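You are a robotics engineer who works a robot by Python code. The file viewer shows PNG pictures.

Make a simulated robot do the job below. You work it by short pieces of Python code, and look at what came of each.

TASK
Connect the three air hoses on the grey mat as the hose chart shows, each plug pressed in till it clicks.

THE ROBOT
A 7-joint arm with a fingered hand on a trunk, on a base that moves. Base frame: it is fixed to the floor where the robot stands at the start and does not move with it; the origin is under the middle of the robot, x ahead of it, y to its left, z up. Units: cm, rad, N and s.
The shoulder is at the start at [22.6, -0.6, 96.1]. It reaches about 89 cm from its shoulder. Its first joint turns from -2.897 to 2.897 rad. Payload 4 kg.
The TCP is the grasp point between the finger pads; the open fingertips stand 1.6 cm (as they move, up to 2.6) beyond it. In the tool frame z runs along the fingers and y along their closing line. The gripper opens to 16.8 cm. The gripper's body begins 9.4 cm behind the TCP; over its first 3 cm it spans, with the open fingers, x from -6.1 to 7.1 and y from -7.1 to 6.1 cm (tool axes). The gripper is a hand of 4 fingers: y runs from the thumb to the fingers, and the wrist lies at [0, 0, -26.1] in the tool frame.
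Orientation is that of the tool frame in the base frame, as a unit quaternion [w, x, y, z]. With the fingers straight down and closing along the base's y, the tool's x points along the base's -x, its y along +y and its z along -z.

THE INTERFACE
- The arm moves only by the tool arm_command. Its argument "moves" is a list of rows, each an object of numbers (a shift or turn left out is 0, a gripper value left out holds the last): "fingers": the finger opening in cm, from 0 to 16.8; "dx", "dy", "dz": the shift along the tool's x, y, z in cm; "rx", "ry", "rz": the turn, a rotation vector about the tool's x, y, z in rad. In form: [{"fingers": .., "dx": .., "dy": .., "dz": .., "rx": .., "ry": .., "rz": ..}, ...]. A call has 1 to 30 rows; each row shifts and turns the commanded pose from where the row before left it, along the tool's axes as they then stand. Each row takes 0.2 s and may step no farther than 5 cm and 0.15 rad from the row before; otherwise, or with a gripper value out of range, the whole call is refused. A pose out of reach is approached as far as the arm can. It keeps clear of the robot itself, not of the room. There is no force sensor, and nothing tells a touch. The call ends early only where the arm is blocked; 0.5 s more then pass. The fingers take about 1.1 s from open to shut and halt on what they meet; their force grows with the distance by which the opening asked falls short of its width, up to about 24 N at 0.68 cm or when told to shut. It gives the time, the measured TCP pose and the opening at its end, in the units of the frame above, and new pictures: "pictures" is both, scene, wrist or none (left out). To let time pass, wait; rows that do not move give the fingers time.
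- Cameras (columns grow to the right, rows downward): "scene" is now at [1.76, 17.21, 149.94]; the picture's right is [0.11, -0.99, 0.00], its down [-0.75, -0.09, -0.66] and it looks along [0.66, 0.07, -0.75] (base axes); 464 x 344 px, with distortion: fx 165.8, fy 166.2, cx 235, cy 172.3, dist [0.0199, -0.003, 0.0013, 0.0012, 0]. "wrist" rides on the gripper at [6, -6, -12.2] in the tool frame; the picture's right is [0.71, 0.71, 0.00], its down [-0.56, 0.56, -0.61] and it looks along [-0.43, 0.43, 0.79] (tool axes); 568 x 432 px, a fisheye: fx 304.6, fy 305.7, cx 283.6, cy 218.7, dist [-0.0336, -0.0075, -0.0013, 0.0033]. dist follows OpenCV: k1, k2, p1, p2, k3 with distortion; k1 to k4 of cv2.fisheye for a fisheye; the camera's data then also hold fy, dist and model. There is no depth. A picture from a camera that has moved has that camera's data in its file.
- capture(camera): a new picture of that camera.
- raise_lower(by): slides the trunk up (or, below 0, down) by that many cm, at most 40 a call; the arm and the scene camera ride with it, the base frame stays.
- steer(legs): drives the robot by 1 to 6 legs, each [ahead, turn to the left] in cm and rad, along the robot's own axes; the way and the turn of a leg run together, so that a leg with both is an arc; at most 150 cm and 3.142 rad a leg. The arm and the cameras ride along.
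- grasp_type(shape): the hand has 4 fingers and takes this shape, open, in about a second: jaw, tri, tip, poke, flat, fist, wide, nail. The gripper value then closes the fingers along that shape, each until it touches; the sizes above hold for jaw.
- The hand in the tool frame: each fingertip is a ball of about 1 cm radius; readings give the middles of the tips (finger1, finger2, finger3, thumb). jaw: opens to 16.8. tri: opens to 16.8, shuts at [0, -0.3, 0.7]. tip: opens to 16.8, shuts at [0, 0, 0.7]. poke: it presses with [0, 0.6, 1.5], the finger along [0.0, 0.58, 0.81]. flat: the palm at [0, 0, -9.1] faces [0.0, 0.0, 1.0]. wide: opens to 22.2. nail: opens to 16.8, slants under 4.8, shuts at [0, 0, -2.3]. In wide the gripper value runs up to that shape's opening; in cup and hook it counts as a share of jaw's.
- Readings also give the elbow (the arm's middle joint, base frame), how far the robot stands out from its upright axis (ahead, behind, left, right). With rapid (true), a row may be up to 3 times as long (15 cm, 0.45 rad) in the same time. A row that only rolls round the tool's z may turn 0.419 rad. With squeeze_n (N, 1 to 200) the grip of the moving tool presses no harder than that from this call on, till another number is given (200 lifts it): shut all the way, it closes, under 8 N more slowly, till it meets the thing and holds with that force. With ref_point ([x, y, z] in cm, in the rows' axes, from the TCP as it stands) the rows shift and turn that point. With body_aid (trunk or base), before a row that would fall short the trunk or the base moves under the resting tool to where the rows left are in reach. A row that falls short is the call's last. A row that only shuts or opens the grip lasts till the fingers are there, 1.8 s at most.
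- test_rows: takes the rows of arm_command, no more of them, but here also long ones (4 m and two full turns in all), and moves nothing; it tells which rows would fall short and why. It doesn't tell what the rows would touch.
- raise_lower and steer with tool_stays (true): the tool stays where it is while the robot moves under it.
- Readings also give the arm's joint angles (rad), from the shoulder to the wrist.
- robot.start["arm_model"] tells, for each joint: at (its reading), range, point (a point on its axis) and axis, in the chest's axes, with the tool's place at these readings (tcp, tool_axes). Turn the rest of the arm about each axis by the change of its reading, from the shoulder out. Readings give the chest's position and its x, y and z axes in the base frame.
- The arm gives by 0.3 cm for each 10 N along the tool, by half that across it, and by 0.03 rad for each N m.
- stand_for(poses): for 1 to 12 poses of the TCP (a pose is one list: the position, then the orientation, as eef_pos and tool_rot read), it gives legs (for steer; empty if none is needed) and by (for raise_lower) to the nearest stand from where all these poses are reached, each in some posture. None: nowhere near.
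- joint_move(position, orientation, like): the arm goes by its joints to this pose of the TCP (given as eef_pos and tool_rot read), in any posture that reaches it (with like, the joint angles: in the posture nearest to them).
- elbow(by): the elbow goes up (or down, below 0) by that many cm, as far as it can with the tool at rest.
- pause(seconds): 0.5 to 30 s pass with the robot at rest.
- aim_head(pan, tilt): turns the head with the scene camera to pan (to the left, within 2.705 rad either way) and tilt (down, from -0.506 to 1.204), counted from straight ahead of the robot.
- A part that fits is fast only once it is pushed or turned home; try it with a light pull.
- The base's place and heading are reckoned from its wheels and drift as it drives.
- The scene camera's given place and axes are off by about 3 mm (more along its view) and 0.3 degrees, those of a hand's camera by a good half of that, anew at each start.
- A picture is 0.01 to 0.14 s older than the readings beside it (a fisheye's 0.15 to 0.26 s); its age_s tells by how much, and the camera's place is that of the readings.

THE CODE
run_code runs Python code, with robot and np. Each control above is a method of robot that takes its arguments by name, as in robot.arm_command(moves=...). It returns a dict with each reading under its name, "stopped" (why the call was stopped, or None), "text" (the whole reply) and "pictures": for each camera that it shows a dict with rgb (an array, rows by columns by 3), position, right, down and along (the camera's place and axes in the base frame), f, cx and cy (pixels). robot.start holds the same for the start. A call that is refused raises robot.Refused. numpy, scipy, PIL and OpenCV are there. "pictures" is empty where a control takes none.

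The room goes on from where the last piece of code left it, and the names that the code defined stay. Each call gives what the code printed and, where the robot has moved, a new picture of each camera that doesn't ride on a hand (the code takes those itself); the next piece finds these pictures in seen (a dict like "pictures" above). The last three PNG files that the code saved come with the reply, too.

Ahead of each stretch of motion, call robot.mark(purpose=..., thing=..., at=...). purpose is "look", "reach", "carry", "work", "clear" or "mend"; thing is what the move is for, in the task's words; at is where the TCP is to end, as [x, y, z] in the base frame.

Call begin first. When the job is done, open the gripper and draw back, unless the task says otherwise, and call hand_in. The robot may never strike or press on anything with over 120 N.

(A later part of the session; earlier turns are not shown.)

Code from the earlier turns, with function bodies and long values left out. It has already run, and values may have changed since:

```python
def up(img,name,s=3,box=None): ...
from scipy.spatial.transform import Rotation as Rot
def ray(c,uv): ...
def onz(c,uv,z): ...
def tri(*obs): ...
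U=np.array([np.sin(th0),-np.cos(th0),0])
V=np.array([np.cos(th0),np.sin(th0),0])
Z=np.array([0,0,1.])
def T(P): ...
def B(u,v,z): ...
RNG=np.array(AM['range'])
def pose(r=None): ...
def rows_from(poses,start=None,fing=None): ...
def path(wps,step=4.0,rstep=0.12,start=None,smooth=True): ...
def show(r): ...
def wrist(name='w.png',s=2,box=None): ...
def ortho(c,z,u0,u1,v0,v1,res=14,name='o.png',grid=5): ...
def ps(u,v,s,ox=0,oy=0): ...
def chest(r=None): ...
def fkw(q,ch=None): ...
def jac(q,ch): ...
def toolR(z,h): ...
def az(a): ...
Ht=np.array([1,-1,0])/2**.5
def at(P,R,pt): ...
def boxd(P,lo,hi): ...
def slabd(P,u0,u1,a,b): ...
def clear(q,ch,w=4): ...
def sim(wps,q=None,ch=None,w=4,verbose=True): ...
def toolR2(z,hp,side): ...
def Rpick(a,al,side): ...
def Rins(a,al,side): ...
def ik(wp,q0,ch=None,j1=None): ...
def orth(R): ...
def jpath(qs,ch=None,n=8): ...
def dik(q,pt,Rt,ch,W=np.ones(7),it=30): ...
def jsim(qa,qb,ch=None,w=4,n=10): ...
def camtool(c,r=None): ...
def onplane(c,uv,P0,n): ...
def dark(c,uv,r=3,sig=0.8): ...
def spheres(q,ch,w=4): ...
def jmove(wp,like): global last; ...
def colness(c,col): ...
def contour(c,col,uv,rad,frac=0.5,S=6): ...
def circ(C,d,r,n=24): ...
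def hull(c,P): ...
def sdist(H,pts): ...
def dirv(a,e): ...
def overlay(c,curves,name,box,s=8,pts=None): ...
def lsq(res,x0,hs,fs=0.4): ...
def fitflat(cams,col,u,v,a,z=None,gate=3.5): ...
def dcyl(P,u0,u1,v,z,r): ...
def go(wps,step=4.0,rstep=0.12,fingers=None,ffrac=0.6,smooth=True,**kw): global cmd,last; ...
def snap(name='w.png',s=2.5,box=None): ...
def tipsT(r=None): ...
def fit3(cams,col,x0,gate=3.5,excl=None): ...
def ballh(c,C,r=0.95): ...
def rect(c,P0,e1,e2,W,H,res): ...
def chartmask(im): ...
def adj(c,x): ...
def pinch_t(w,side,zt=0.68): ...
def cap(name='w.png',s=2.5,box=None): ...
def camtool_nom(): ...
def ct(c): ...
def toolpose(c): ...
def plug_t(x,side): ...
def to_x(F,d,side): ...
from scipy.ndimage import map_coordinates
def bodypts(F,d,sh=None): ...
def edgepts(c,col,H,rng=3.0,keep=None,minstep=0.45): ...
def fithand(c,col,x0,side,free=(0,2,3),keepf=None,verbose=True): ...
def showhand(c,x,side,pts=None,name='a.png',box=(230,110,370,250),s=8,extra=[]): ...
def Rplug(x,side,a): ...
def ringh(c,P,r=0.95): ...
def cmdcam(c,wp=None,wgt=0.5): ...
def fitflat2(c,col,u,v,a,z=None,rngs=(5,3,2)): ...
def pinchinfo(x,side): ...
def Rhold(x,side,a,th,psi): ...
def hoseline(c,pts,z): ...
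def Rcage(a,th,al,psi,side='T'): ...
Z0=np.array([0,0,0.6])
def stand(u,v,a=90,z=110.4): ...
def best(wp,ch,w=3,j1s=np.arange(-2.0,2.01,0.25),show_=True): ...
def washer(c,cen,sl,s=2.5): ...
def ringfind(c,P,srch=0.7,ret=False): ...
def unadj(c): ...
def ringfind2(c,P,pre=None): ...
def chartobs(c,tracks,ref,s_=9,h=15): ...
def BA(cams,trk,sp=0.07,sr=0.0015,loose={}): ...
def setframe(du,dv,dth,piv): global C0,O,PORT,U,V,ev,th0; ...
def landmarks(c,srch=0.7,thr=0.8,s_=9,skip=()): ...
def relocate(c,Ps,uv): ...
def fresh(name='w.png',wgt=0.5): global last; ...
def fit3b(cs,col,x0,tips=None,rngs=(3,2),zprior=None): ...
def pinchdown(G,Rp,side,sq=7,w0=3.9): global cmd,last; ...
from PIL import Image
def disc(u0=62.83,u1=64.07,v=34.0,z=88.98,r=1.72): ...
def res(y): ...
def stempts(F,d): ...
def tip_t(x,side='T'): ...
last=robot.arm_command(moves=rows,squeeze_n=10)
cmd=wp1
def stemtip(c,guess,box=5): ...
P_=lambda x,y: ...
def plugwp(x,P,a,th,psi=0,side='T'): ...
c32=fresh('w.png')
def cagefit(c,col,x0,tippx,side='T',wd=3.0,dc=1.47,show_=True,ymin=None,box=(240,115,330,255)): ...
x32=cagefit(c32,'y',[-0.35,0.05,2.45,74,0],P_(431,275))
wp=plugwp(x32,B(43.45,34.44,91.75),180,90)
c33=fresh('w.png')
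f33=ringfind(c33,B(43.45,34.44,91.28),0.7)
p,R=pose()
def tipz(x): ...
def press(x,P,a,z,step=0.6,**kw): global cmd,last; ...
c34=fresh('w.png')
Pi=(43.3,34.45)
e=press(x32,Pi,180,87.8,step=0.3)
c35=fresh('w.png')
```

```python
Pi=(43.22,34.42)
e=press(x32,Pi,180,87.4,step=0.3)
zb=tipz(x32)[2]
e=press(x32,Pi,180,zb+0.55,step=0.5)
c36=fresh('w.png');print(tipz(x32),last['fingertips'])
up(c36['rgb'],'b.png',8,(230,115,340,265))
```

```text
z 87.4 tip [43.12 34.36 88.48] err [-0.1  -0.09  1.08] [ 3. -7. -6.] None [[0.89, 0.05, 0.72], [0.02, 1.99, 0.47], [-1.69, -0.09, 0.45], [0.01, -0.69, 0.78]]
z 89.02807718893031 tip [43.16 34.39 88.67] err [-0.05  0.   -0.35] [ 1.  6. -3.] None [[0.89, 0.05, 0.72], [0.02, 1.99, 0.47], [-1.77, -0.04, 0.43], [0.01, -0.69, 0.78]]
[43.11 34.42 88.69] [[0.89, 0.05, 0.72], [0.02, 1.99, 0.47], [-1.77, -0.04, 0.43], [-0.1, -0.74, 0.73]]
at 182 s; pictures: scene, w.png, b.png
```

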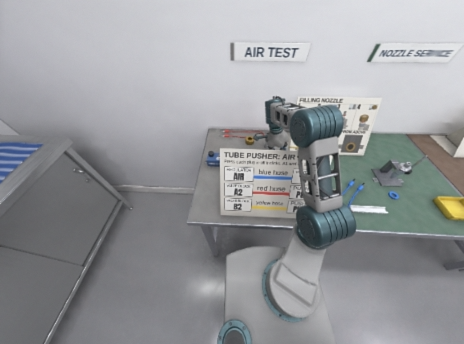

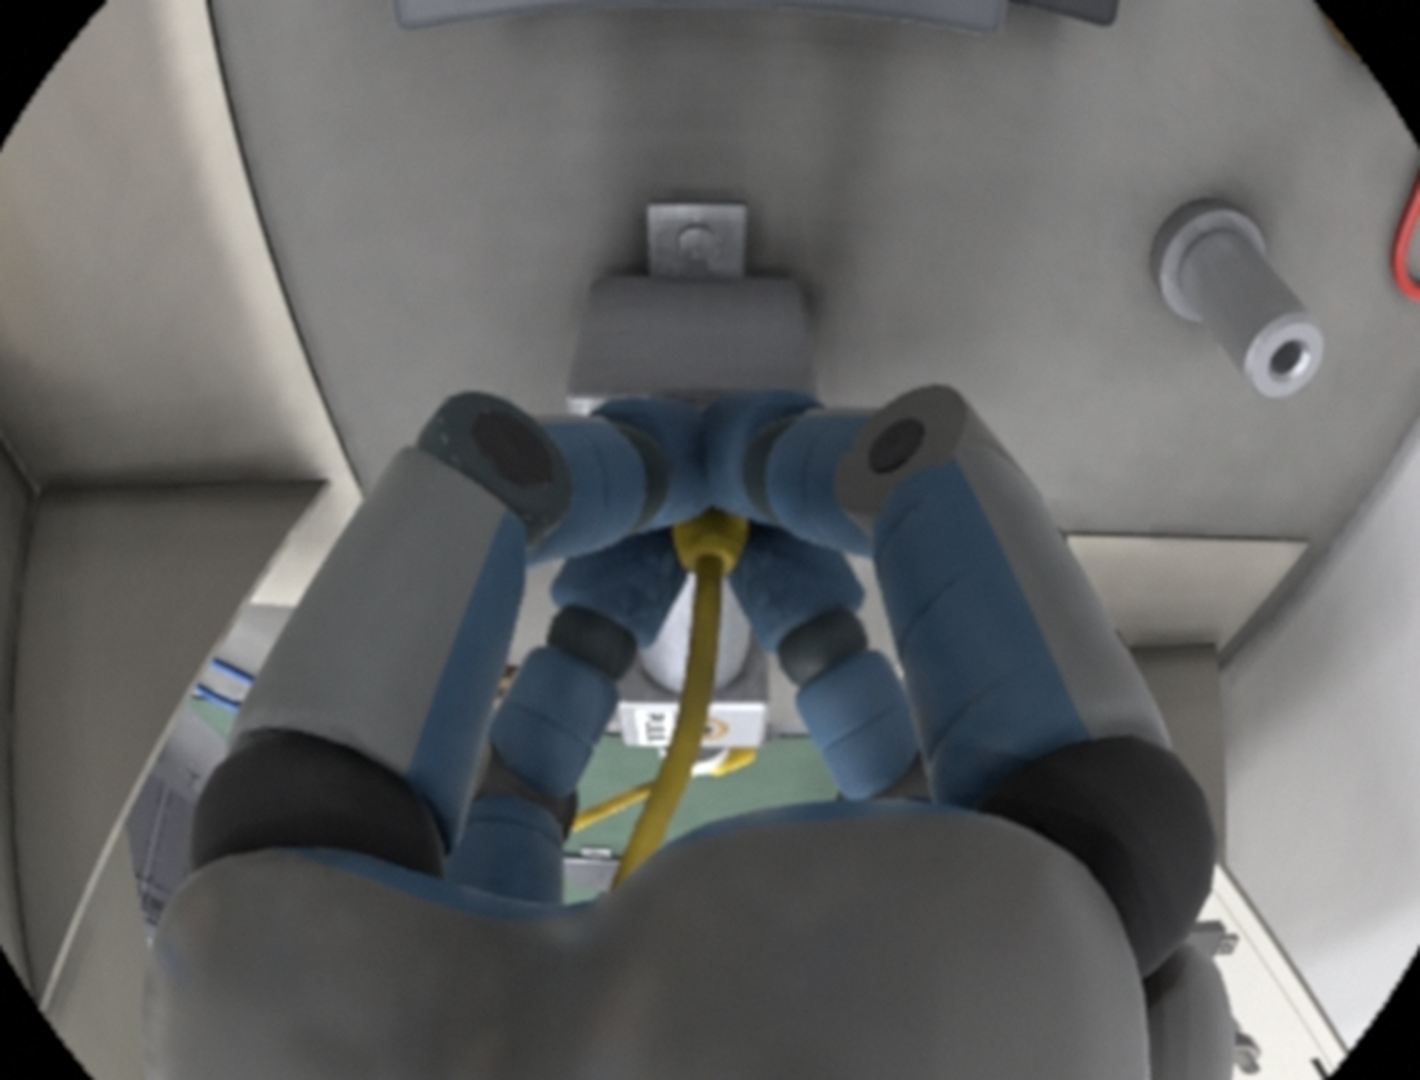

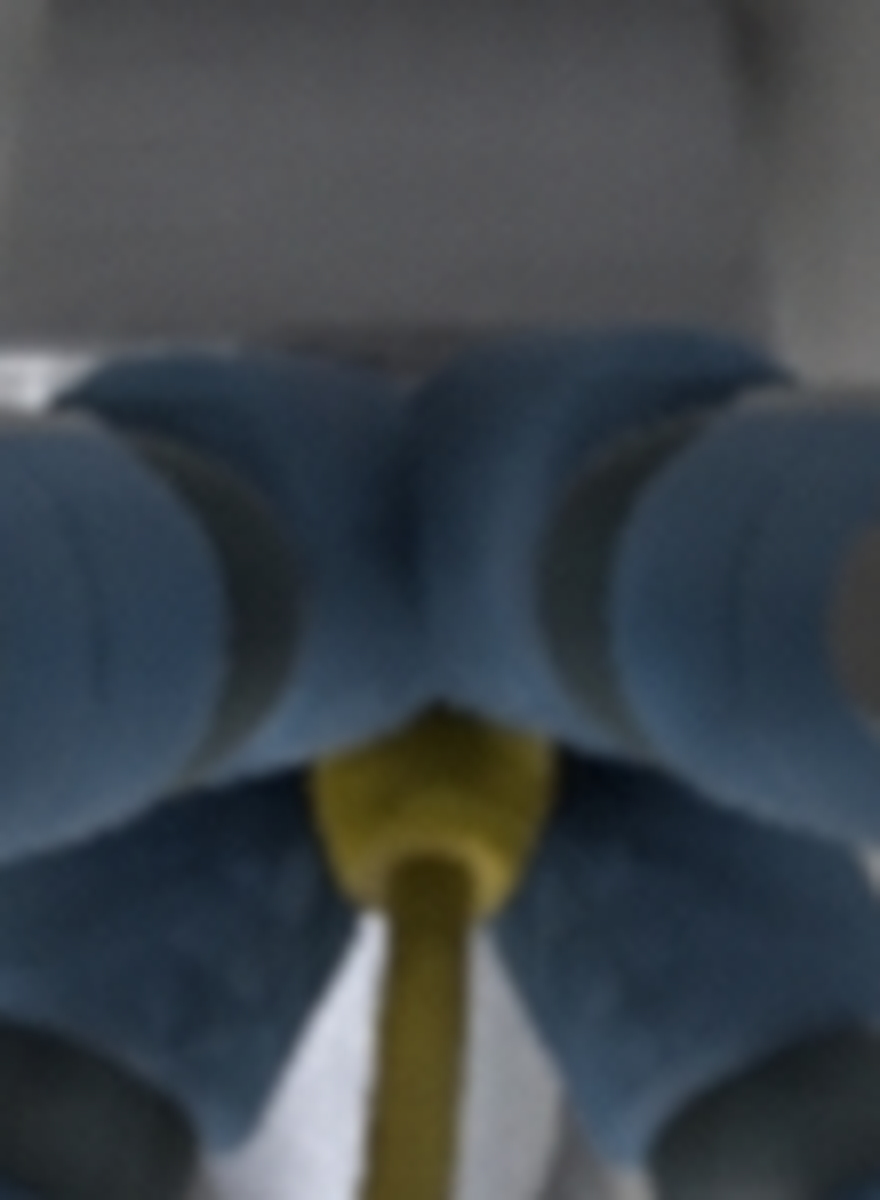

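```python
p0,R0=cmd
wps=[(p0+1.0*Z-0.3*U,R0),(p0+6*Z-2.0*U+0.5*V,R0),at(B(43,37,110),Rcage(165,80,72,0),Z0)]
sim(wps,w=9)
robot.mark(purpose='clear',thing='yellow hose, plug in PUSH',at=[float(x) for x in wps[-1][0]])
last=robot.arm_command(moves=[dict(dz=0.3,fingers=4.5)],squeeze_n=200);cmd=(p0+0.3*R0[:,2],R0)
go(wps,step=3.0,rstep=0.09,fingers=10,ffrac=0.4)
c37=fresh('w.png')
```

```text
[42.01 34.32 95.17] q [ 0.54 -0.84  0.58  1.48  0.52  1.1   0.64] err 0.00 marg 0.90 [(3.8, 'valve', 'dist'), (4.0, 'pusher', 'dist'), (6.6, 'chart1', 'J5')] sh [46.6  -7.94]
[ 40.31  34.82 100.17] q [ 0.42 -0.75  0.54  1.37  0.74  1.23  0.44] err 0.00 marg 0.73 [(4.2, 'valve', 'dist'), (4.8, 'pusher', 'dist'), (7.2, 'chart1', 'J5')] sh [44.83 -7.1 ]
[ 42.92  37.02 110.59] q [-0.01 -0.05  0.47  1.14  1.    1.45  0.14] err 3.22 marg 0.33 [(8.0, 'chart1', 'prox'), (8.4, 'valve', 'dist'), (9.2, 'table', 'link1')] sh [37.76 -5.89]
t 184.5 stopped None tcp [ 70.86  48.93 104.85] T [ 41.63  36.08 104.85] w 9.97 q [-0.021, -0.127, 0.59, 1.114, 1.171, 1.372, -0.077] elbowT [ 34.5   11.42 130.28] trunk [-58.8, 0.2]
  errT [-1.29 -0.94 -5.74] [-47. -11. 150.] tips [[5.89, -0.06, 0.71], [0.03, 5.87, 0.65], [-5.89, -0.04, 0.52], [0.01, -5.88, 0.65]]
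at 185 s; pictures: scene, w.png
```

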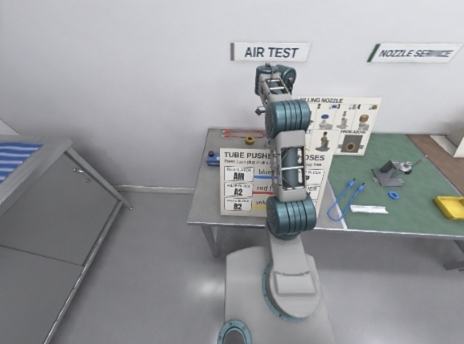

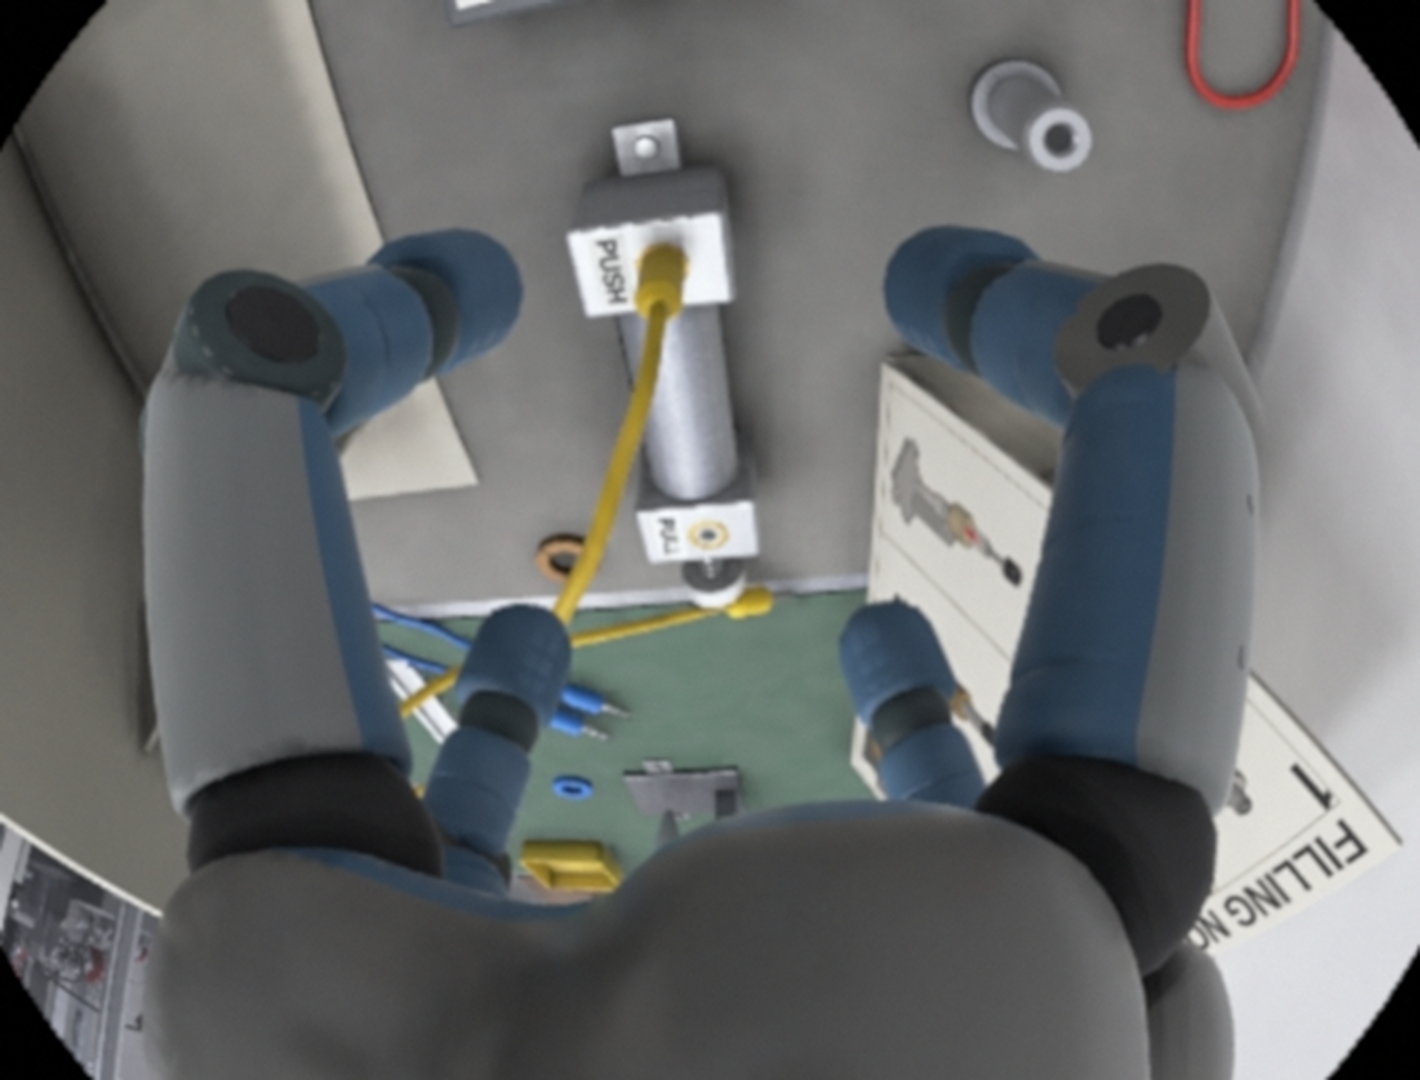

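```python
cmd=pose()
print(last['text'][:1500])
s=seen['scene']
up(s['rgb'],'s.png',7,(220,110,400,240))
up(c37['rgb'],'b.png',5,(130,80,340,350))
```

```text
time_s: 185.1
eef_pos: [70.86, 48.91, 104.86]
tool_rot: [0.093, 0.859, 0.503, -0.022]
gripper_width: 9.97
shape: jaw
fingertips: [[5.89, -0.06, 0.71], [0.03, 5.87, 0.65], [-5.89, -0.04, 0.52], [0.01, -5.88, 0.65]]
joint angles: [-0.023, -0.124, 0.59, 1.114, 1.171, 1.372, -0.077]
elbow: [45.33, 46.21, 130.28]
trunk travel left (down, up): [-58.8, 0.2]
robot x, y, heading: [9.97, 26.78, 0.422]
stands out: [72.6, 25.7, 26.7, 26.7]
chest position: [10.01, 27.21, 110.31]
chest axes: [[0.911, 0.4123, 0.0], [-0.4123, 0.911, -0.0001], [0.0, 0.0001, 1.0]]
head pan, tilt: [0.002, 0.902]
at 185 s; pictures: s.png, b.png
```

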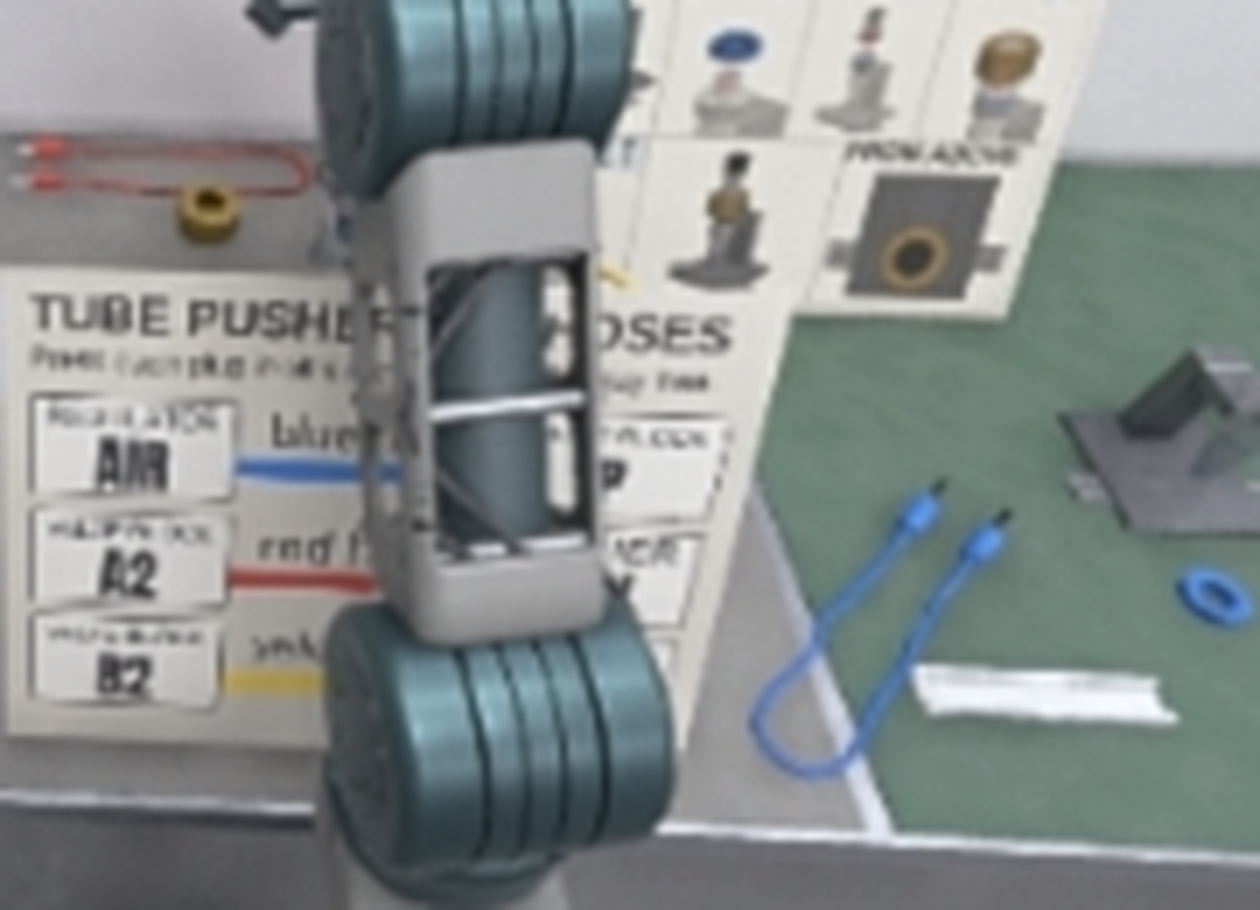

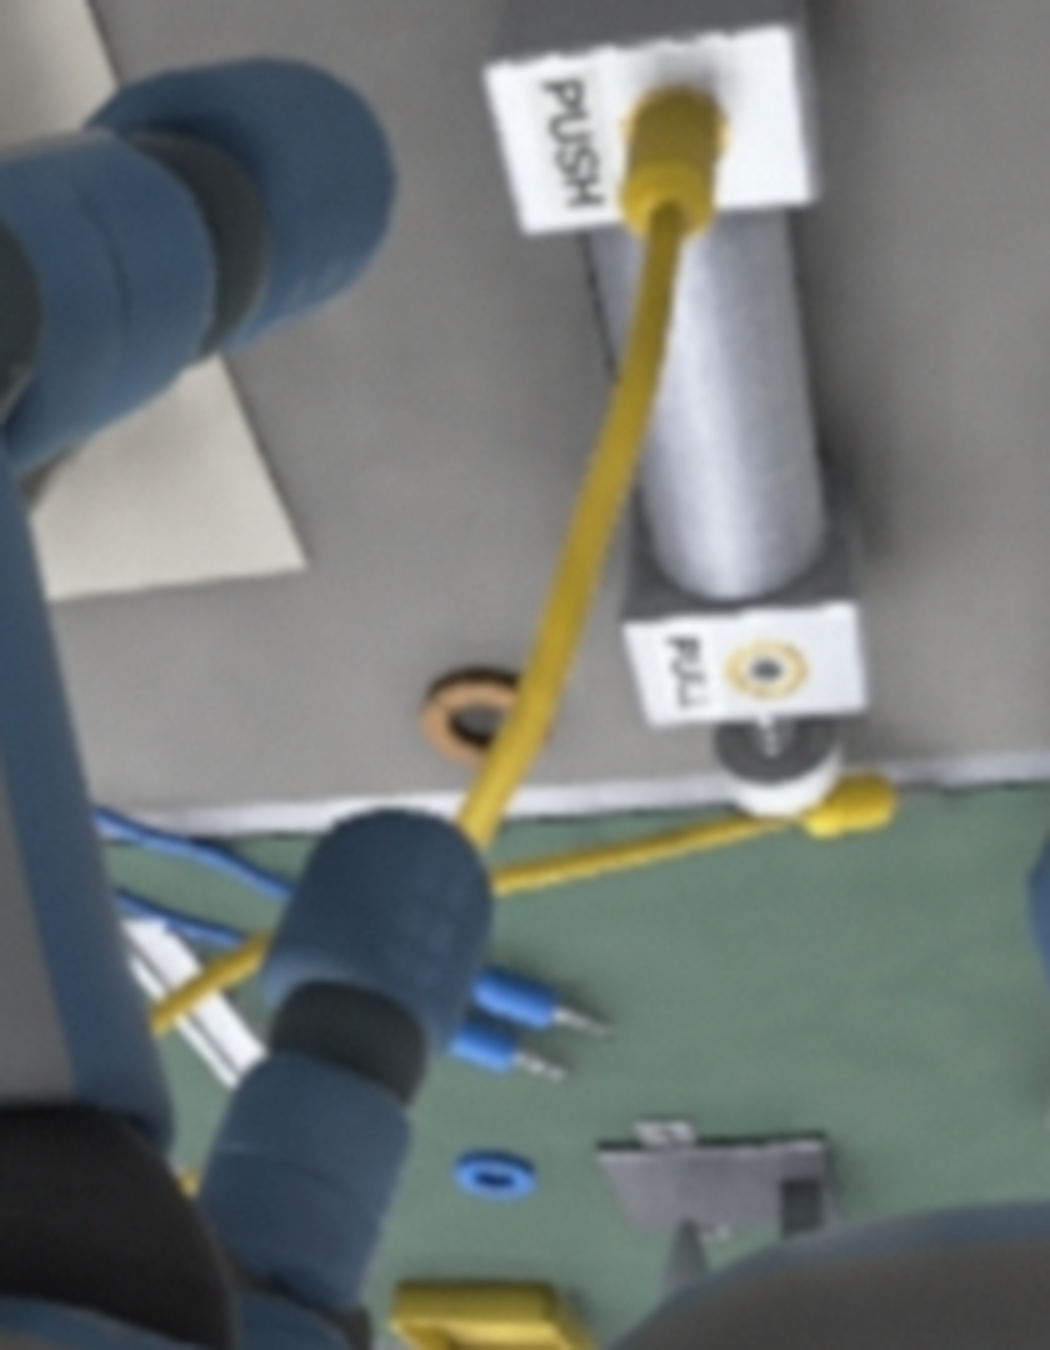

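```python
ims=[]
for c_,box in [(c32,(220,215,320,295)),(c33,(220,245,320,325)),(c36,(220,265,320,345)),(c37,(220,205,320,285))]:
    ims.append(Image.fromarray(c_['rgb']).crop(box).resize((700,560),Image.LANCZOS));print(T(c_['position']))
W=Image.new('RGB',(1400,1120))
for i,m in enumerate(ims):W.paste(m,((i%2)*700,(i//2)*560))
W.save('a.png')
```

```text
[ 30.27  34.73 107.65]
[ 31.36  34.23 106.63]
[ 31.19  34.28 103.83]
[ 32.1   38.51 118.39]
at 185 s; pictures: a.png
```

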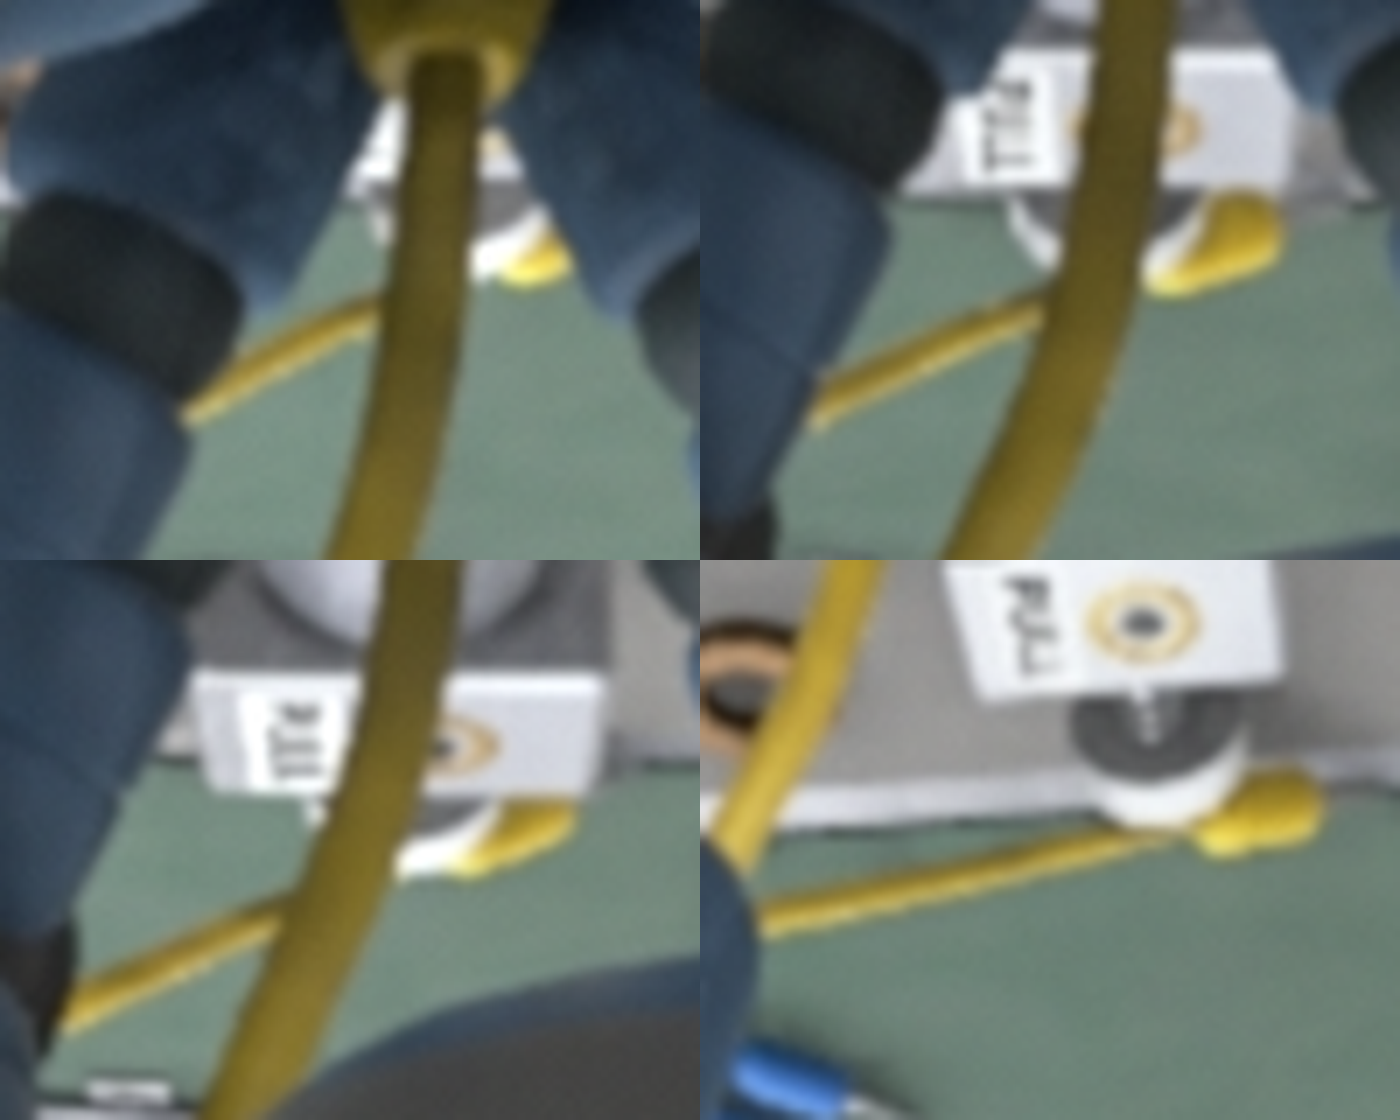

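```python
P,e=tri((c33,np.array([294.5,278.8])),(c37,np.array([299.8,240.5])));print(T(P),e)
def epi(c1,uv,c2,curve):
    curve=np.array(curve,float);best_=None
    for a,b in zip(curve[:-1],curve[1:]):
        for t in np.linspace(0,1,30):
            P,e=tri((c1,np.array(uv,float)),(c2,a+(b-a)*t));m=np.abs(e).sum()
            if best_ is None or m<best_[0]: best_=(m,T(P))
    return best_
legB37=[(160,285),(183,269),(229,256),(260,250),(288,243.5)]
for uv in [(236,303.8),(250,296),(267,289.5)]: print(epi(c33,uv,c37,legB37))
for uv in [(229,330.5),(245,322),(260,315.5)]: print(epi(c36,uv,c37,legB37))
legA37=[(263.5,122),(258,155),(247,190),(236,222),(225,246),(190,290),(168,316)]
print(epi(seen['scene'],(307.5,149.2),c37,legA37))
print(epi(seen['scene'],(307.5,149.2),c37,legB37))
```

```text
[68.65 35.2  88.18] [array([-7.8,  5.5]), array([ 6.2, -5.6])]
(np.float64(0.0), array([65.32, 29.02, 92.63]))
(np.float64(0.0), array([67.77, 30.41, 90.44]))
(np.float64(3.2), array([69.51, 32.36, 88.68]))
(np.float64(0.5), array([64.29, 28.6 , 93.5 ]))
(np.float64(0.2), array([66.31, 30.17, 91.66]))
(np.float64(0.4), array([67.86, 31.86, 90.16]))
(np.float64(0.2), array([ 52.5 ,  27.7 , 104.17]))
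(np.float64(0.0), array([ 53.97,  30.41, 101.62]))
at 185 s; pictures: none, as the robot has not moved
```

```python
for dist in (38,40,42,44,46,48):
    print(dist,T(c37['position']+dist*ray(c37,np.array([299.8,240.5]))))
up(c37['rgb'],'b.png',16,(265,215,335,265))
g=colness(c37,'y')
def widths(c,col,curve):
    g=colness(c,col);curve=np.array(curve,float);out=[]
    for a,b in zip(curve[:-1],curve[1:]):
        t=(b-a)/np.linalg.norm(b-a);n=np.array([-t[1],t[0]]);m=(a+b)/2;ks=np.arange(-14,14.01,.25)
        v=np.mean([map_coordinates(g,[(m+o*t)[1]+ks*n[1],(m+o*t)[0]+ks*n[0]],order=1) for o in (-2,-1,0,1,2)],0)
        bg=np.median(np.r_[v[:12],v[-12:]]);v=v-bg;w=(v>v.max()/2).sum()*.25;cen=(ks*np.maximum(v,0)**2).sum()/(np.maximum(v,0)**2).sum();out.append((m+cen*n,w,v.sum()*.25/v.max()))
    return out
for cv_ in ([(263.5,126),(258,155),(247,190),(241,208),(236,222),(226,244)],[(162,284),(181,270)],[(231,256),(250,252),(265,249),(280,245)]):
    for m,w,w2 in widths(c37,'y',cv_): d=0.62*305/w;print(m,w,round(w2,1),'dist %.1f'%d,T(c37['position']+d*ray(c37,m)))
```

```text
38 [61.64 35.02 94.75]
40 [63.2  34.84 93.5 ]
42 [64.75 34.66 92.26]
44 [66.31 34.47 91.01]
46 [67.86 34.29 89.77]
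48 [69.42 34.11 88.52]
[260.01 140.36] 6.75 6.7 dist 28.0 [46.5  33.66 94.85]
[252.02 172.35] 7.75 8.0 dist 24.4 [46.52 33.27 99.42]
[243.44 198.81] 7.75 7.8 dist 24.4 [ 47.9   32.3  100.86]
[238.33 214.94] 7.75 7.9 dist 24.4 [ 48.67  31.73 101.81]
[229.84 232.47] 7.75 7.6 dist 24.4 [ 49.38  30.91 102.92]
[171.   276.32] 5.25 5.8 dist 36.0 [ 57.88  20.42 100.92]
[240.38 253.45] 5.25 5.6 dist 36.0 [59.47 28.19 97.37]
[257.4  249.99] 4.75 5.3 dist 39.8 [62.69 29.29 94.64]
[272.31 246.29] 4.75 4.5 dist 39.8 [62.86 31.24 94.18]
at 185 s; pictures: b.png
```

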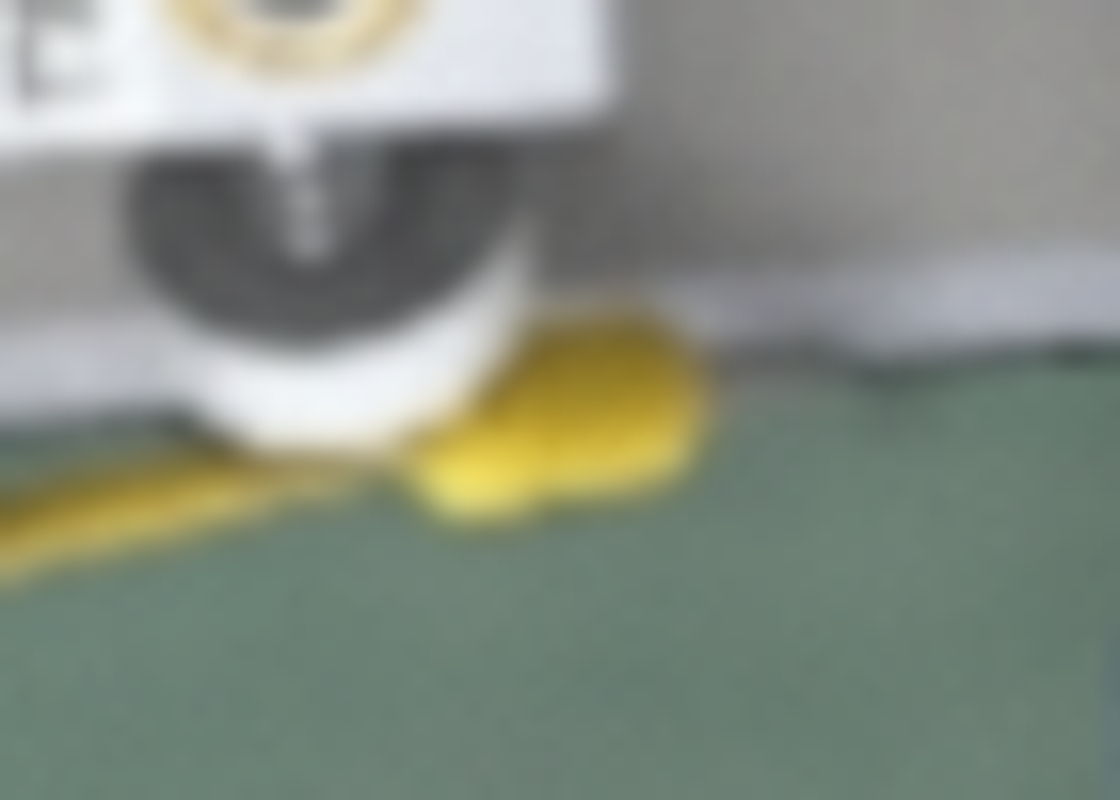

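```python
print(tipsT(),T(cmd[0]))
def hosedist(wps,H,w=4,q=None):
    q=np.array(last['joint angles'] if q is None else q,float);ch=chest();st=fkw(q,ch)[:2];m=(99,)
    H=np.array([B(*h) for h in H]);H=np.concatenate([np.linspace(a,b,8) for a,b in zip(H[:-1],H[1:])])
    for pp,RR in path(wps,start=st,step=2,rstep=0.08):
        q,e=dik(q,pp,RR,ch)
        for n,c_,r_ in spheres(q,ch,w):
            d=np.linalg.norm(H-c_,axis=1);i=d.argmin()
            if d[i]-r_-.3<m[0]: m=(round(d[i]-r_-.3,1),n,T(H[i]),T(pp))
    return m
HY=[(43.3,34.4,94),(46.5,33.3,99.4),(49.4,30.9,102.9),(52.5,27.7,104.2),(55,22,104),(58,20.4,101),(62,25,96),(66,30,91.5),(69,34,88.5)]
for th2 in (30,):
  wps=[at(B(46,41,106.5),Rcage(150,60,72,0),Z0),at(B(58,42,106),Rcage(110,40,65,0),Z0),at(B(70,37,101),Rcage(65,30,50,0),Z0)]
  sim(wps,w=5);print(hosedist(wps,HY,5))
```

```text
[[ 38.14  40.63 103.38]
 [ 46.27  39.75 105.03]
 [ 45.31  31.44 105.12]
 [ 37.24  32.41 103.41]] [ 41.65  36.08 104.86]
[ 46.11  40.94 107.09] q [ 0.16 -0.05  0.84  0.57  1.21  1.77  0.04] err 0.02 marg 0.22 [(7.7, 'chart1', 'J4'), (8.1, 'chart2', 'prox'), (9.1, 'table', 'link1')] sh [40.57 -5.99]
[ 58.09  41.76 106.54] q [0.15 0.23 0.93 0.35 1.45 1.83 0.24] err 3.42 marg 0.00 [(4.6, 'chart1', 'J4'), (6.4, 'chart2', 'dist'), (9.1, 'table', 'link1')] sh [40.42 -5.97]
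[ 69.91  36.81 101.56] q [ 0.92 -0.73  1.01  0.35  1.45  1.46  1.18] err 4.75 marg 0.00 [(4.1, 'chart1', 'J4'), (8.2, 'chart2', 'dist'), (9.2, 'table', 'link1')] sh [ 51.34 -11.9 ]
(np.float64(4.9), 'dist', array([ 48.57,  31.59, 101.9 ]), array([ 43.09,  37.71, 105.63]))
at 185 s; pictures: none, as the robot has not moved
```

```python
p,R=cmd;print(R[:,2]@U,R[:,2]@V,R[2,2],np.degrees(np.arctan2((R@Ht)@V,(R@Ht)@U)))
for za,ze in ((75,-68),(90,-65),(60,-65)):
  print(za,ze)
  wps=[at(B(44,41.5,106),toolR(dirv(za,ze),az(160)),Z0),at(B(57,42,106),toolR(dirv(za,-62),az(110)),Z0),at(B(70,37,101),Rcage(65,30,50,0),Z0)]
  sim(wps,w=5);print(hosedist(wps,HY,5))
```

```text
0.18948495714384217 -0.01711664075519958 -0.9817344201083372 173.47434442132206
75 -68
[ 43.94  41.28 106.56] q [ 1.04 -1.4   0.98  0.38  1.2   1.32  0.3 ] err 0.01 marg 0.03 [(8.2, 'chart1', 'J4'), (9.2, 'chart2', 'dist'), (9.2, 'table', 'link1')] sh [ 52.56 -13.59]
[ 56.93  41.73 106.53] q [ 1.51 -1.58  1.03  0.35  0.57  1.25  1.46] err 0.02 marg 0.00 [(6.8, 'chart2', 'dist'), (8.4, 'chart1', 'J4'), (12.8, 'pusher', 'dist')] sh [ 55.05 -20.81]
[ 69.91  36.81 101.56] q [ 1.61 -1.42  1.1   0.35  0.43  1.34  2.21] err 0.02 marg 0.00 [(7.0, 'chart1', 'J5'), (7.2, 'chart2', 'dist'), (9.7, 'pusher', 'dist')] sh [ 55.13 -22.5 ]
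(np.float64(4.3), 'prox', array([ 49.4,  30.9, 102.9]), array([ 50.8 ,  41.52, 106.54]))
90 -65
[ 44.    41.25 106.54] q [ 1.42 -1.67  1.01  0.35  0.51  1.32  0.87] err 0.01 marg 0.00 [(8.4, 'chart1', 'J4'), (9.0, 'chart2', 'dist'), (9.2, 'table', 'link1')] sh [ 54.83 -19.33]
[ 57.    41.72 106.53] q [ 1.6  -1.51  1.03  0.35 -0.07  1.27  1.99] err 0.02 marg 0.00 [(7.0, 'chart2', 'dist'), (9.1, 'chart1', 'J5'), (12.9, 'pusher', 'dist')] sh [ 55.13 -22.3 ]
[ 69.91  36.81 101.56] q [ 1.61 -1.42  1.07  0.41  0.37  1.31  2.26] err 0.02 marg 0.01 [(7.2, 'chart1', 'J5'), (7.2, 'chart2', 'dist'), (9.7, 'pusher', 'dist')] sh [ 55.13 -22.55]
(np.float64(4.0), 'prox', array([ 49.4,  30.9, 102.9]), array([ 49.53,  41.45, 106.54]))
60 -65
[ 43.87  41.28 106.54] q [ 1.   -1.4   0.87  0.62  1.14  1.18  0.44] err 0.01 marg 0.27 [(9.2, 'table', 'link1'), (9.6, 'chart2', 'dist'), (10.0, 'chart1', 'prox')] sh [ 52.11 -12.92]
[ 56.86  41.76 106.53] q [ 1.26 -1.43  1.02  0.35  1.09  1.21  1.03] err 0.02 marg 0.00 [(6.7, 'chart2', 'dist'), (8.4, 'chart1', 'fore'), (12.8, 'pusher', 'dist')] sh [ 54.12 -16.76]
[ 69.91  36.81 101.56] q [ 1.61 -1.42  1.1   0.35  0.43  1.34  2.21] err 0.01 marg 0.00 [(7.0, 'chart1', 'J5'), (7.1, 'chart2', 'dist'), (9.7, 'pusher', 'dist')] sh [ 55.13 -22.5 ]
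(np.float64(4.3), 'prox', array([ 49.4,  30.9, 102.9]), array([ 50.81,  41.53, 106.54]))
at 185 s; pictures: none, as the robot has not moved
```

```python
for za,ze in ((70,-50),(85,-50),(70,-42)):
  print(za,ze)
  wps=[at(B(45,42.5,105.5),toolR(dirv(za,ze),az(165)+0.4*Z),Z0),at(B(58,42,105),toolR(dirv(za,ze),az(110)+0.5*Z),Z0),at(B(71,37.5,96.5),Rcage(62,25,55,0),Z0)]
  sim(wps,w=5);print(hosedist(wps,HY,5))
```

```text
70 -50
[ 44.87  42.14 105.96] q [ 1.55 -1.95  1.09  0.36  0.91  0.95  0.83] err 0.01 marg 0.01 [(6.1, 'chart1', 'J5'), (9.2, 'table', 'link1'), (9.3, 'chart2', 'dist')] sh [ 55.1  -21.43]
[ 57.87  41.64 105.46] q [ 1.84 -1.92  1.1   0.36  0.54  0.97  1.65] err 0.02 marg 0.01 [(5.5, 'chart1', 'J5'), (7.1, 'chart2', 'dist'), (10.9, 'pusher', 'dist')] sh [ 54.69 -26.27]
[70.86 37.24 97.02] q [ 1.91 -1.73  1.22  0.35  0.34  1.05  2.36] err 0.02 marg 0.00 [(1.2, 'chart1', 'J5'), (5.2, 'pusher', 'dist'), (6.8, 'chart2', 'dist')] sh [ 54.38 -27.4 ]
(np.float64(2.3), 'prox', array([ 49.4,  30.9, 102.9]), array([ 50.07,  41.94, 105.76]))
85 -50
[ 44.97  42.12 105.96] q [ 1.81 -2.05  1.1   0.36  0.42  0.98  1.09] err 0.02 marg 0.01 [(6.0, 'chart1', 'J5'), (8.7, 'chart2', 'dist'), (9.3, 'table', 'link1')] sh [ 54.8  -25.78]
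[ 57.97  41.62 105.46] q [ 1.96 -1.89  1.11  0.35  0.06  0.98  1.95] err 0.01 marg 0.00 [(5.6, 'chart1', 'J5'), (7.3, 'chart2', 'dist'), (11.1, 'pusher', 'dist')] sh [ 54.11 -28.2 ]
[70.86 37.24 97.02] q [ 1.91 -1.73  1.21  0.37  0.34  1.04  2.36] err 0.02 marg 0.00 [(1.4, 'chart1', 'J5'), (5.2, 'pusher', 'dist'), (6.8, 'chart2', 'dist')] sh [ 54.38 -27.39]
(np.float64(2.3), 'prox', array([ 49.4,  30.9, 102.9]), array([ 49.76,  41.93, 105.78]))
70 -42
[ 44.85  42.08 105.9 ] q [ 1.75 -2.15  1.14  0.36  0.83  0.78  0.95] err 0.01 marg 0.00 [(4.2, 'chart1', 'J5'), (9.2, 'table', 'link1'), (9.8, 'chart2', 'dist')] sh [ 54.96 -24.85]
[ 57.85  41.58 105.4 ] q [ 2.06 -2.13  1.16  0.35  0.48  0.79  1.69] err 0.02 marg 0.00 [(3.9, 'chart1', 'J5'), (7.7, 'chart2', 'dist'), (10.4, 'pusher', 'dist')] sh [ 53.49 -29.67]
[70.86 37.24 97.02] q [ 1.91 -1.73  1.22  0.35  0.34  1.05  2.36] err 0.02 marg 0.00 [(0.9, 'chart1', 'J5'), (5.2, 'pusher', 'dist'), (6.8, 'chart2', 'dist')] sh [ 54.38 -27.4 ]
(np.float64(1.8), 'prox', array([ 48.99,  31.24, 102.4 ]), array([ 50.53,  41.86, 105.68]))
at 185 s; pictures: none, as the robot has not moved
```

```python
print(RNG.T)
ch=chest();q0=np.array(last['joint angles'])
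def jpath(q0,q1,H=None,w=5,n=20):
    ch=chest();worst={};m=(99,);tr=[]
    if H is not None:
        H=np.array([B(*h) for h in H]);H=np.concatenate([np.linspace(a,b,8) for a,b in zip(H[:-1],H[1:])])
    for t in np.linspace(0,1,n+1):
        q=q0+(q1-q0)*t
        for d,nm,l in clear(q,ch,w):
            if d<worst.get(nm,(99,))[0]:worst[nm]=(d,nm,l,round(t,2))
        if H is not None:
            for nm,c_,r_ in spheres(q,ch,w):
                d=np.linalg.norm(H-c_,axis=1);i=d.argmin()
                if d[i]-r_-.3<m[0]: m=(round(d[i]-r_-.3,1),nm,T(H[i]),round(t,2))
        tr.append(T(fkw(q,ch)[0]))
    print(sorted(worst.values())[:3],m);print(np.round(tr[::4],1).tolist())
wpv=at(B(70,37,99),Rcage(62,28,55,0),Z0)
for j1 in (0.4,0.7,1.0):
    q1,e=ik(wpv,[j1,0,0.5,1.5,0,1.0,2.2],j1=j1);print(q1,e);jpath(q0,q1,HY)
```

```text
[[-2.86 -2.36 -1.47  0.35 -1.47 -2.01 -3.  ]
 [ 2.86  2.36  2.06  2.57  1.47  2.01  3.  ]]
[ 0.4   0.18  0.34  1.75 -0.03  0.58  2.32] 0.004194002948512463
[(7.2, 'chart2', 'prox', np.float64(0.35)), (7.3, 'pusher', 'dist', np.float64(0.9)), (7.8, 'chart1', 'J5', np.float64(0.95))] (np.float64(2.0), 'dist', array([ 49.4,  30.9, 102.9]), np.float64(0.15))
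[[41.5, 36.0, 104.9], [50.6, 37.2, 104.1], [58.1, 37.8, 103.0], [63.8, 37.9, 101.7], [67.7, 37.5, 100.4], [69.9, 36.8, 99.5]]
[ 0.7  -0.26  0.34  1.74  0.05  0.58  2.41] 0.005891252345926163
[(7.1, 'chart2', 'prox', np.float64(0.35)), (7.3, 'pusher', 'dist', np.float64(0.95)), (7.8, 'chart1', 'J5', np.float64(0.95))] (np.float64(2.1), 'dist', array([ 49.4,  30.9, 102.9]), np.float64(0.15))
[[41.5, 36.0, 104.9], [50.5, 37.3, 104.1], [58.0, 38.0, 103.1], [63.7, 38.2, 101.8], [67.6, 37.8, 100.5], [69.9, 36.8, 99.5]]
[ 1.   -0.68  0.42  1.63  0.12  0.63  2.47] 0.002619528522802996
[(6.6, 'chart2', 'prox', np.float64(0.4)), (7.4, 'pusher', 'dist', np.float64(0.9)), (7.6, 'chart1', 'J5', np.float64(0.95))] (np.float64(2.1), 'dist', array([ 49.4,  30.9, 102.9]), np.float64(0.15))
[[41.5, 36.0, 104.9], [50.4, 37.6, 104.1], [57.8, 38.6, 103.0], [63.6, 38.8, 101.8], [67.7, 38.2, 100.5], [69.9, 36.8, 99.5]]
at 185 s; pictures: none, as the robot has not moved
```

```python
def jwps(q0,q1,n=6,bump=None):
    ch=chest();out=[]
    for t in np.linspace(0,1,n+1)[1:]:
        p,R=fkw(q0+(q1-q0)*t,ch)[:2]
        out.append((p+(bump*np.sin(np.pi*t**0.6) if bump is not None else 0),R))
    return out
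q1,e=ik(wpv,[0.6,0,0.5,1.5,0,1.0,2.2],j1=0.5)
wps=jwps(q0,q1,6,bump=2.0*V+0.5*Z);wps[-1]=wpv
sim(wps,w=5);print(hosedist(wps,HY,6))
rows=rows_from(path(wps,4,0.14,start=cmd),start=cmd);print(len(rows));r=robot.test_rows(moves=rows);print(r['text'])
```

```text
[ 49.18  38.81 104.71] q [ 0.   -0.03  0.7   0.97  1.23  1.28  0.05] err 0.51 marg 0.23 [(7.9, 'chart2', 'dist'), (9.1, 'table', 'link1'), (10.0, 'chart1', 'prox')] sh [37.97 -5.87]
[ 55.76  39.68 103.96] q [-0.05  0.15  0.88  0.65  1.43  1.25  0.01] err 0.41 marg 0.04 [(5.6, 'chart2', 'prox'), (6.6, 'chart1', 'J4'), (9.1, 'table', 'link1')] sh [37.11 -5.92]
[ 61.15  39.7  102.87] q [-0.12  0.36  1.03  0.39  1.46  1.26  0.14] err 0.62 marg 0.01 [(2.9, 'chart1', 'J4'), (5.6, 'chart2', 'prox'), (9.2, 'table', 'link1')] sh [35.93 -6.07]
[ 65.28  39.11 101.59] q [ 1.05 -1.08  1.08  0.37  1.35  1.23  0.84] err 2.65 marg 0.01 [(2.9, 'chart1', 'J4'), (5.9, 'chart2', 'cam'), (9.0, 'pusher', 'dist')] sh [ 52.64 -13.72]
[ 68.16  38.08 100.38] q [ 1.47 -1.44  1.13  0.35  0.91  1.21  1.56] err 0.02 marg 0.00 [(4.8, 'chart1', 'fore'), (7.1, 'chart2', 'dist'), (7.8, 'pusher', 'dist')] sh [ 54.98 -20.25]
[69.87 36.76 99.53] q [ 1.83 -1.67  1.16  0.35  0.41  1.16  2.3 ] err 0.01 marg 0.00 [(3.4, 'chart1', 'J5'), (7.2, 'chart2', 'dist'), (7.4, 'pusher', 'dist')] sh [ 54.72 -26.13]
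(np.float64(2.7), 'dist', array([ 49.4,  30.9, 102.9]), array([ 47.93,  38.35, 104.74]))
16
would fall short: row 2 (row 2: the arm can't take that pose from this posture; short by 2.4 cm and 0.087 rad; another posture of the arm reaches the last pose; with body_aid the robot looks for a place from which the rows are in reach)
fingertips at the last pose, as now bent (base frame): [[85.5, 18.5, 101.1], [78.1, 19.3, 97.3], [78.8, 27.6, 97.4], [86.3, 26.8, 101.1]]
at 185 s; pictures: scene
```

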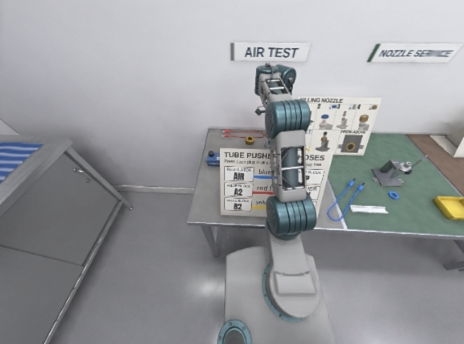

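```python
robot.mark(purpose='reach',thing='yellow hose, second plug',at=[float(x) for x in wpv[0]])
last=robot.arm_command(moves=[dict(fingers=4.5)])
q1,e=ik(wpv,[0.7,0,0.5,1.5,0,1.0,2.2],j1=0.75)
jmove(wpv,q1);cmd=wpv
c38=fresh('w.png')
```

```text
t 190.1 stopped None tcp [82.22 23.03 99.52] T [69.9  36.81 99.52] w 4.49 q [0.691, -0.25, 0.342, 1.752, 0.047, 0.572, 2.409] elbowT [ 53.69   1.98 133.79] trunk [-58.8, 0.2]
  err [ 0.06 -0.01 -0.01] [-0. -0. -0.]
at 191 s; pictures: scene, w.png
```

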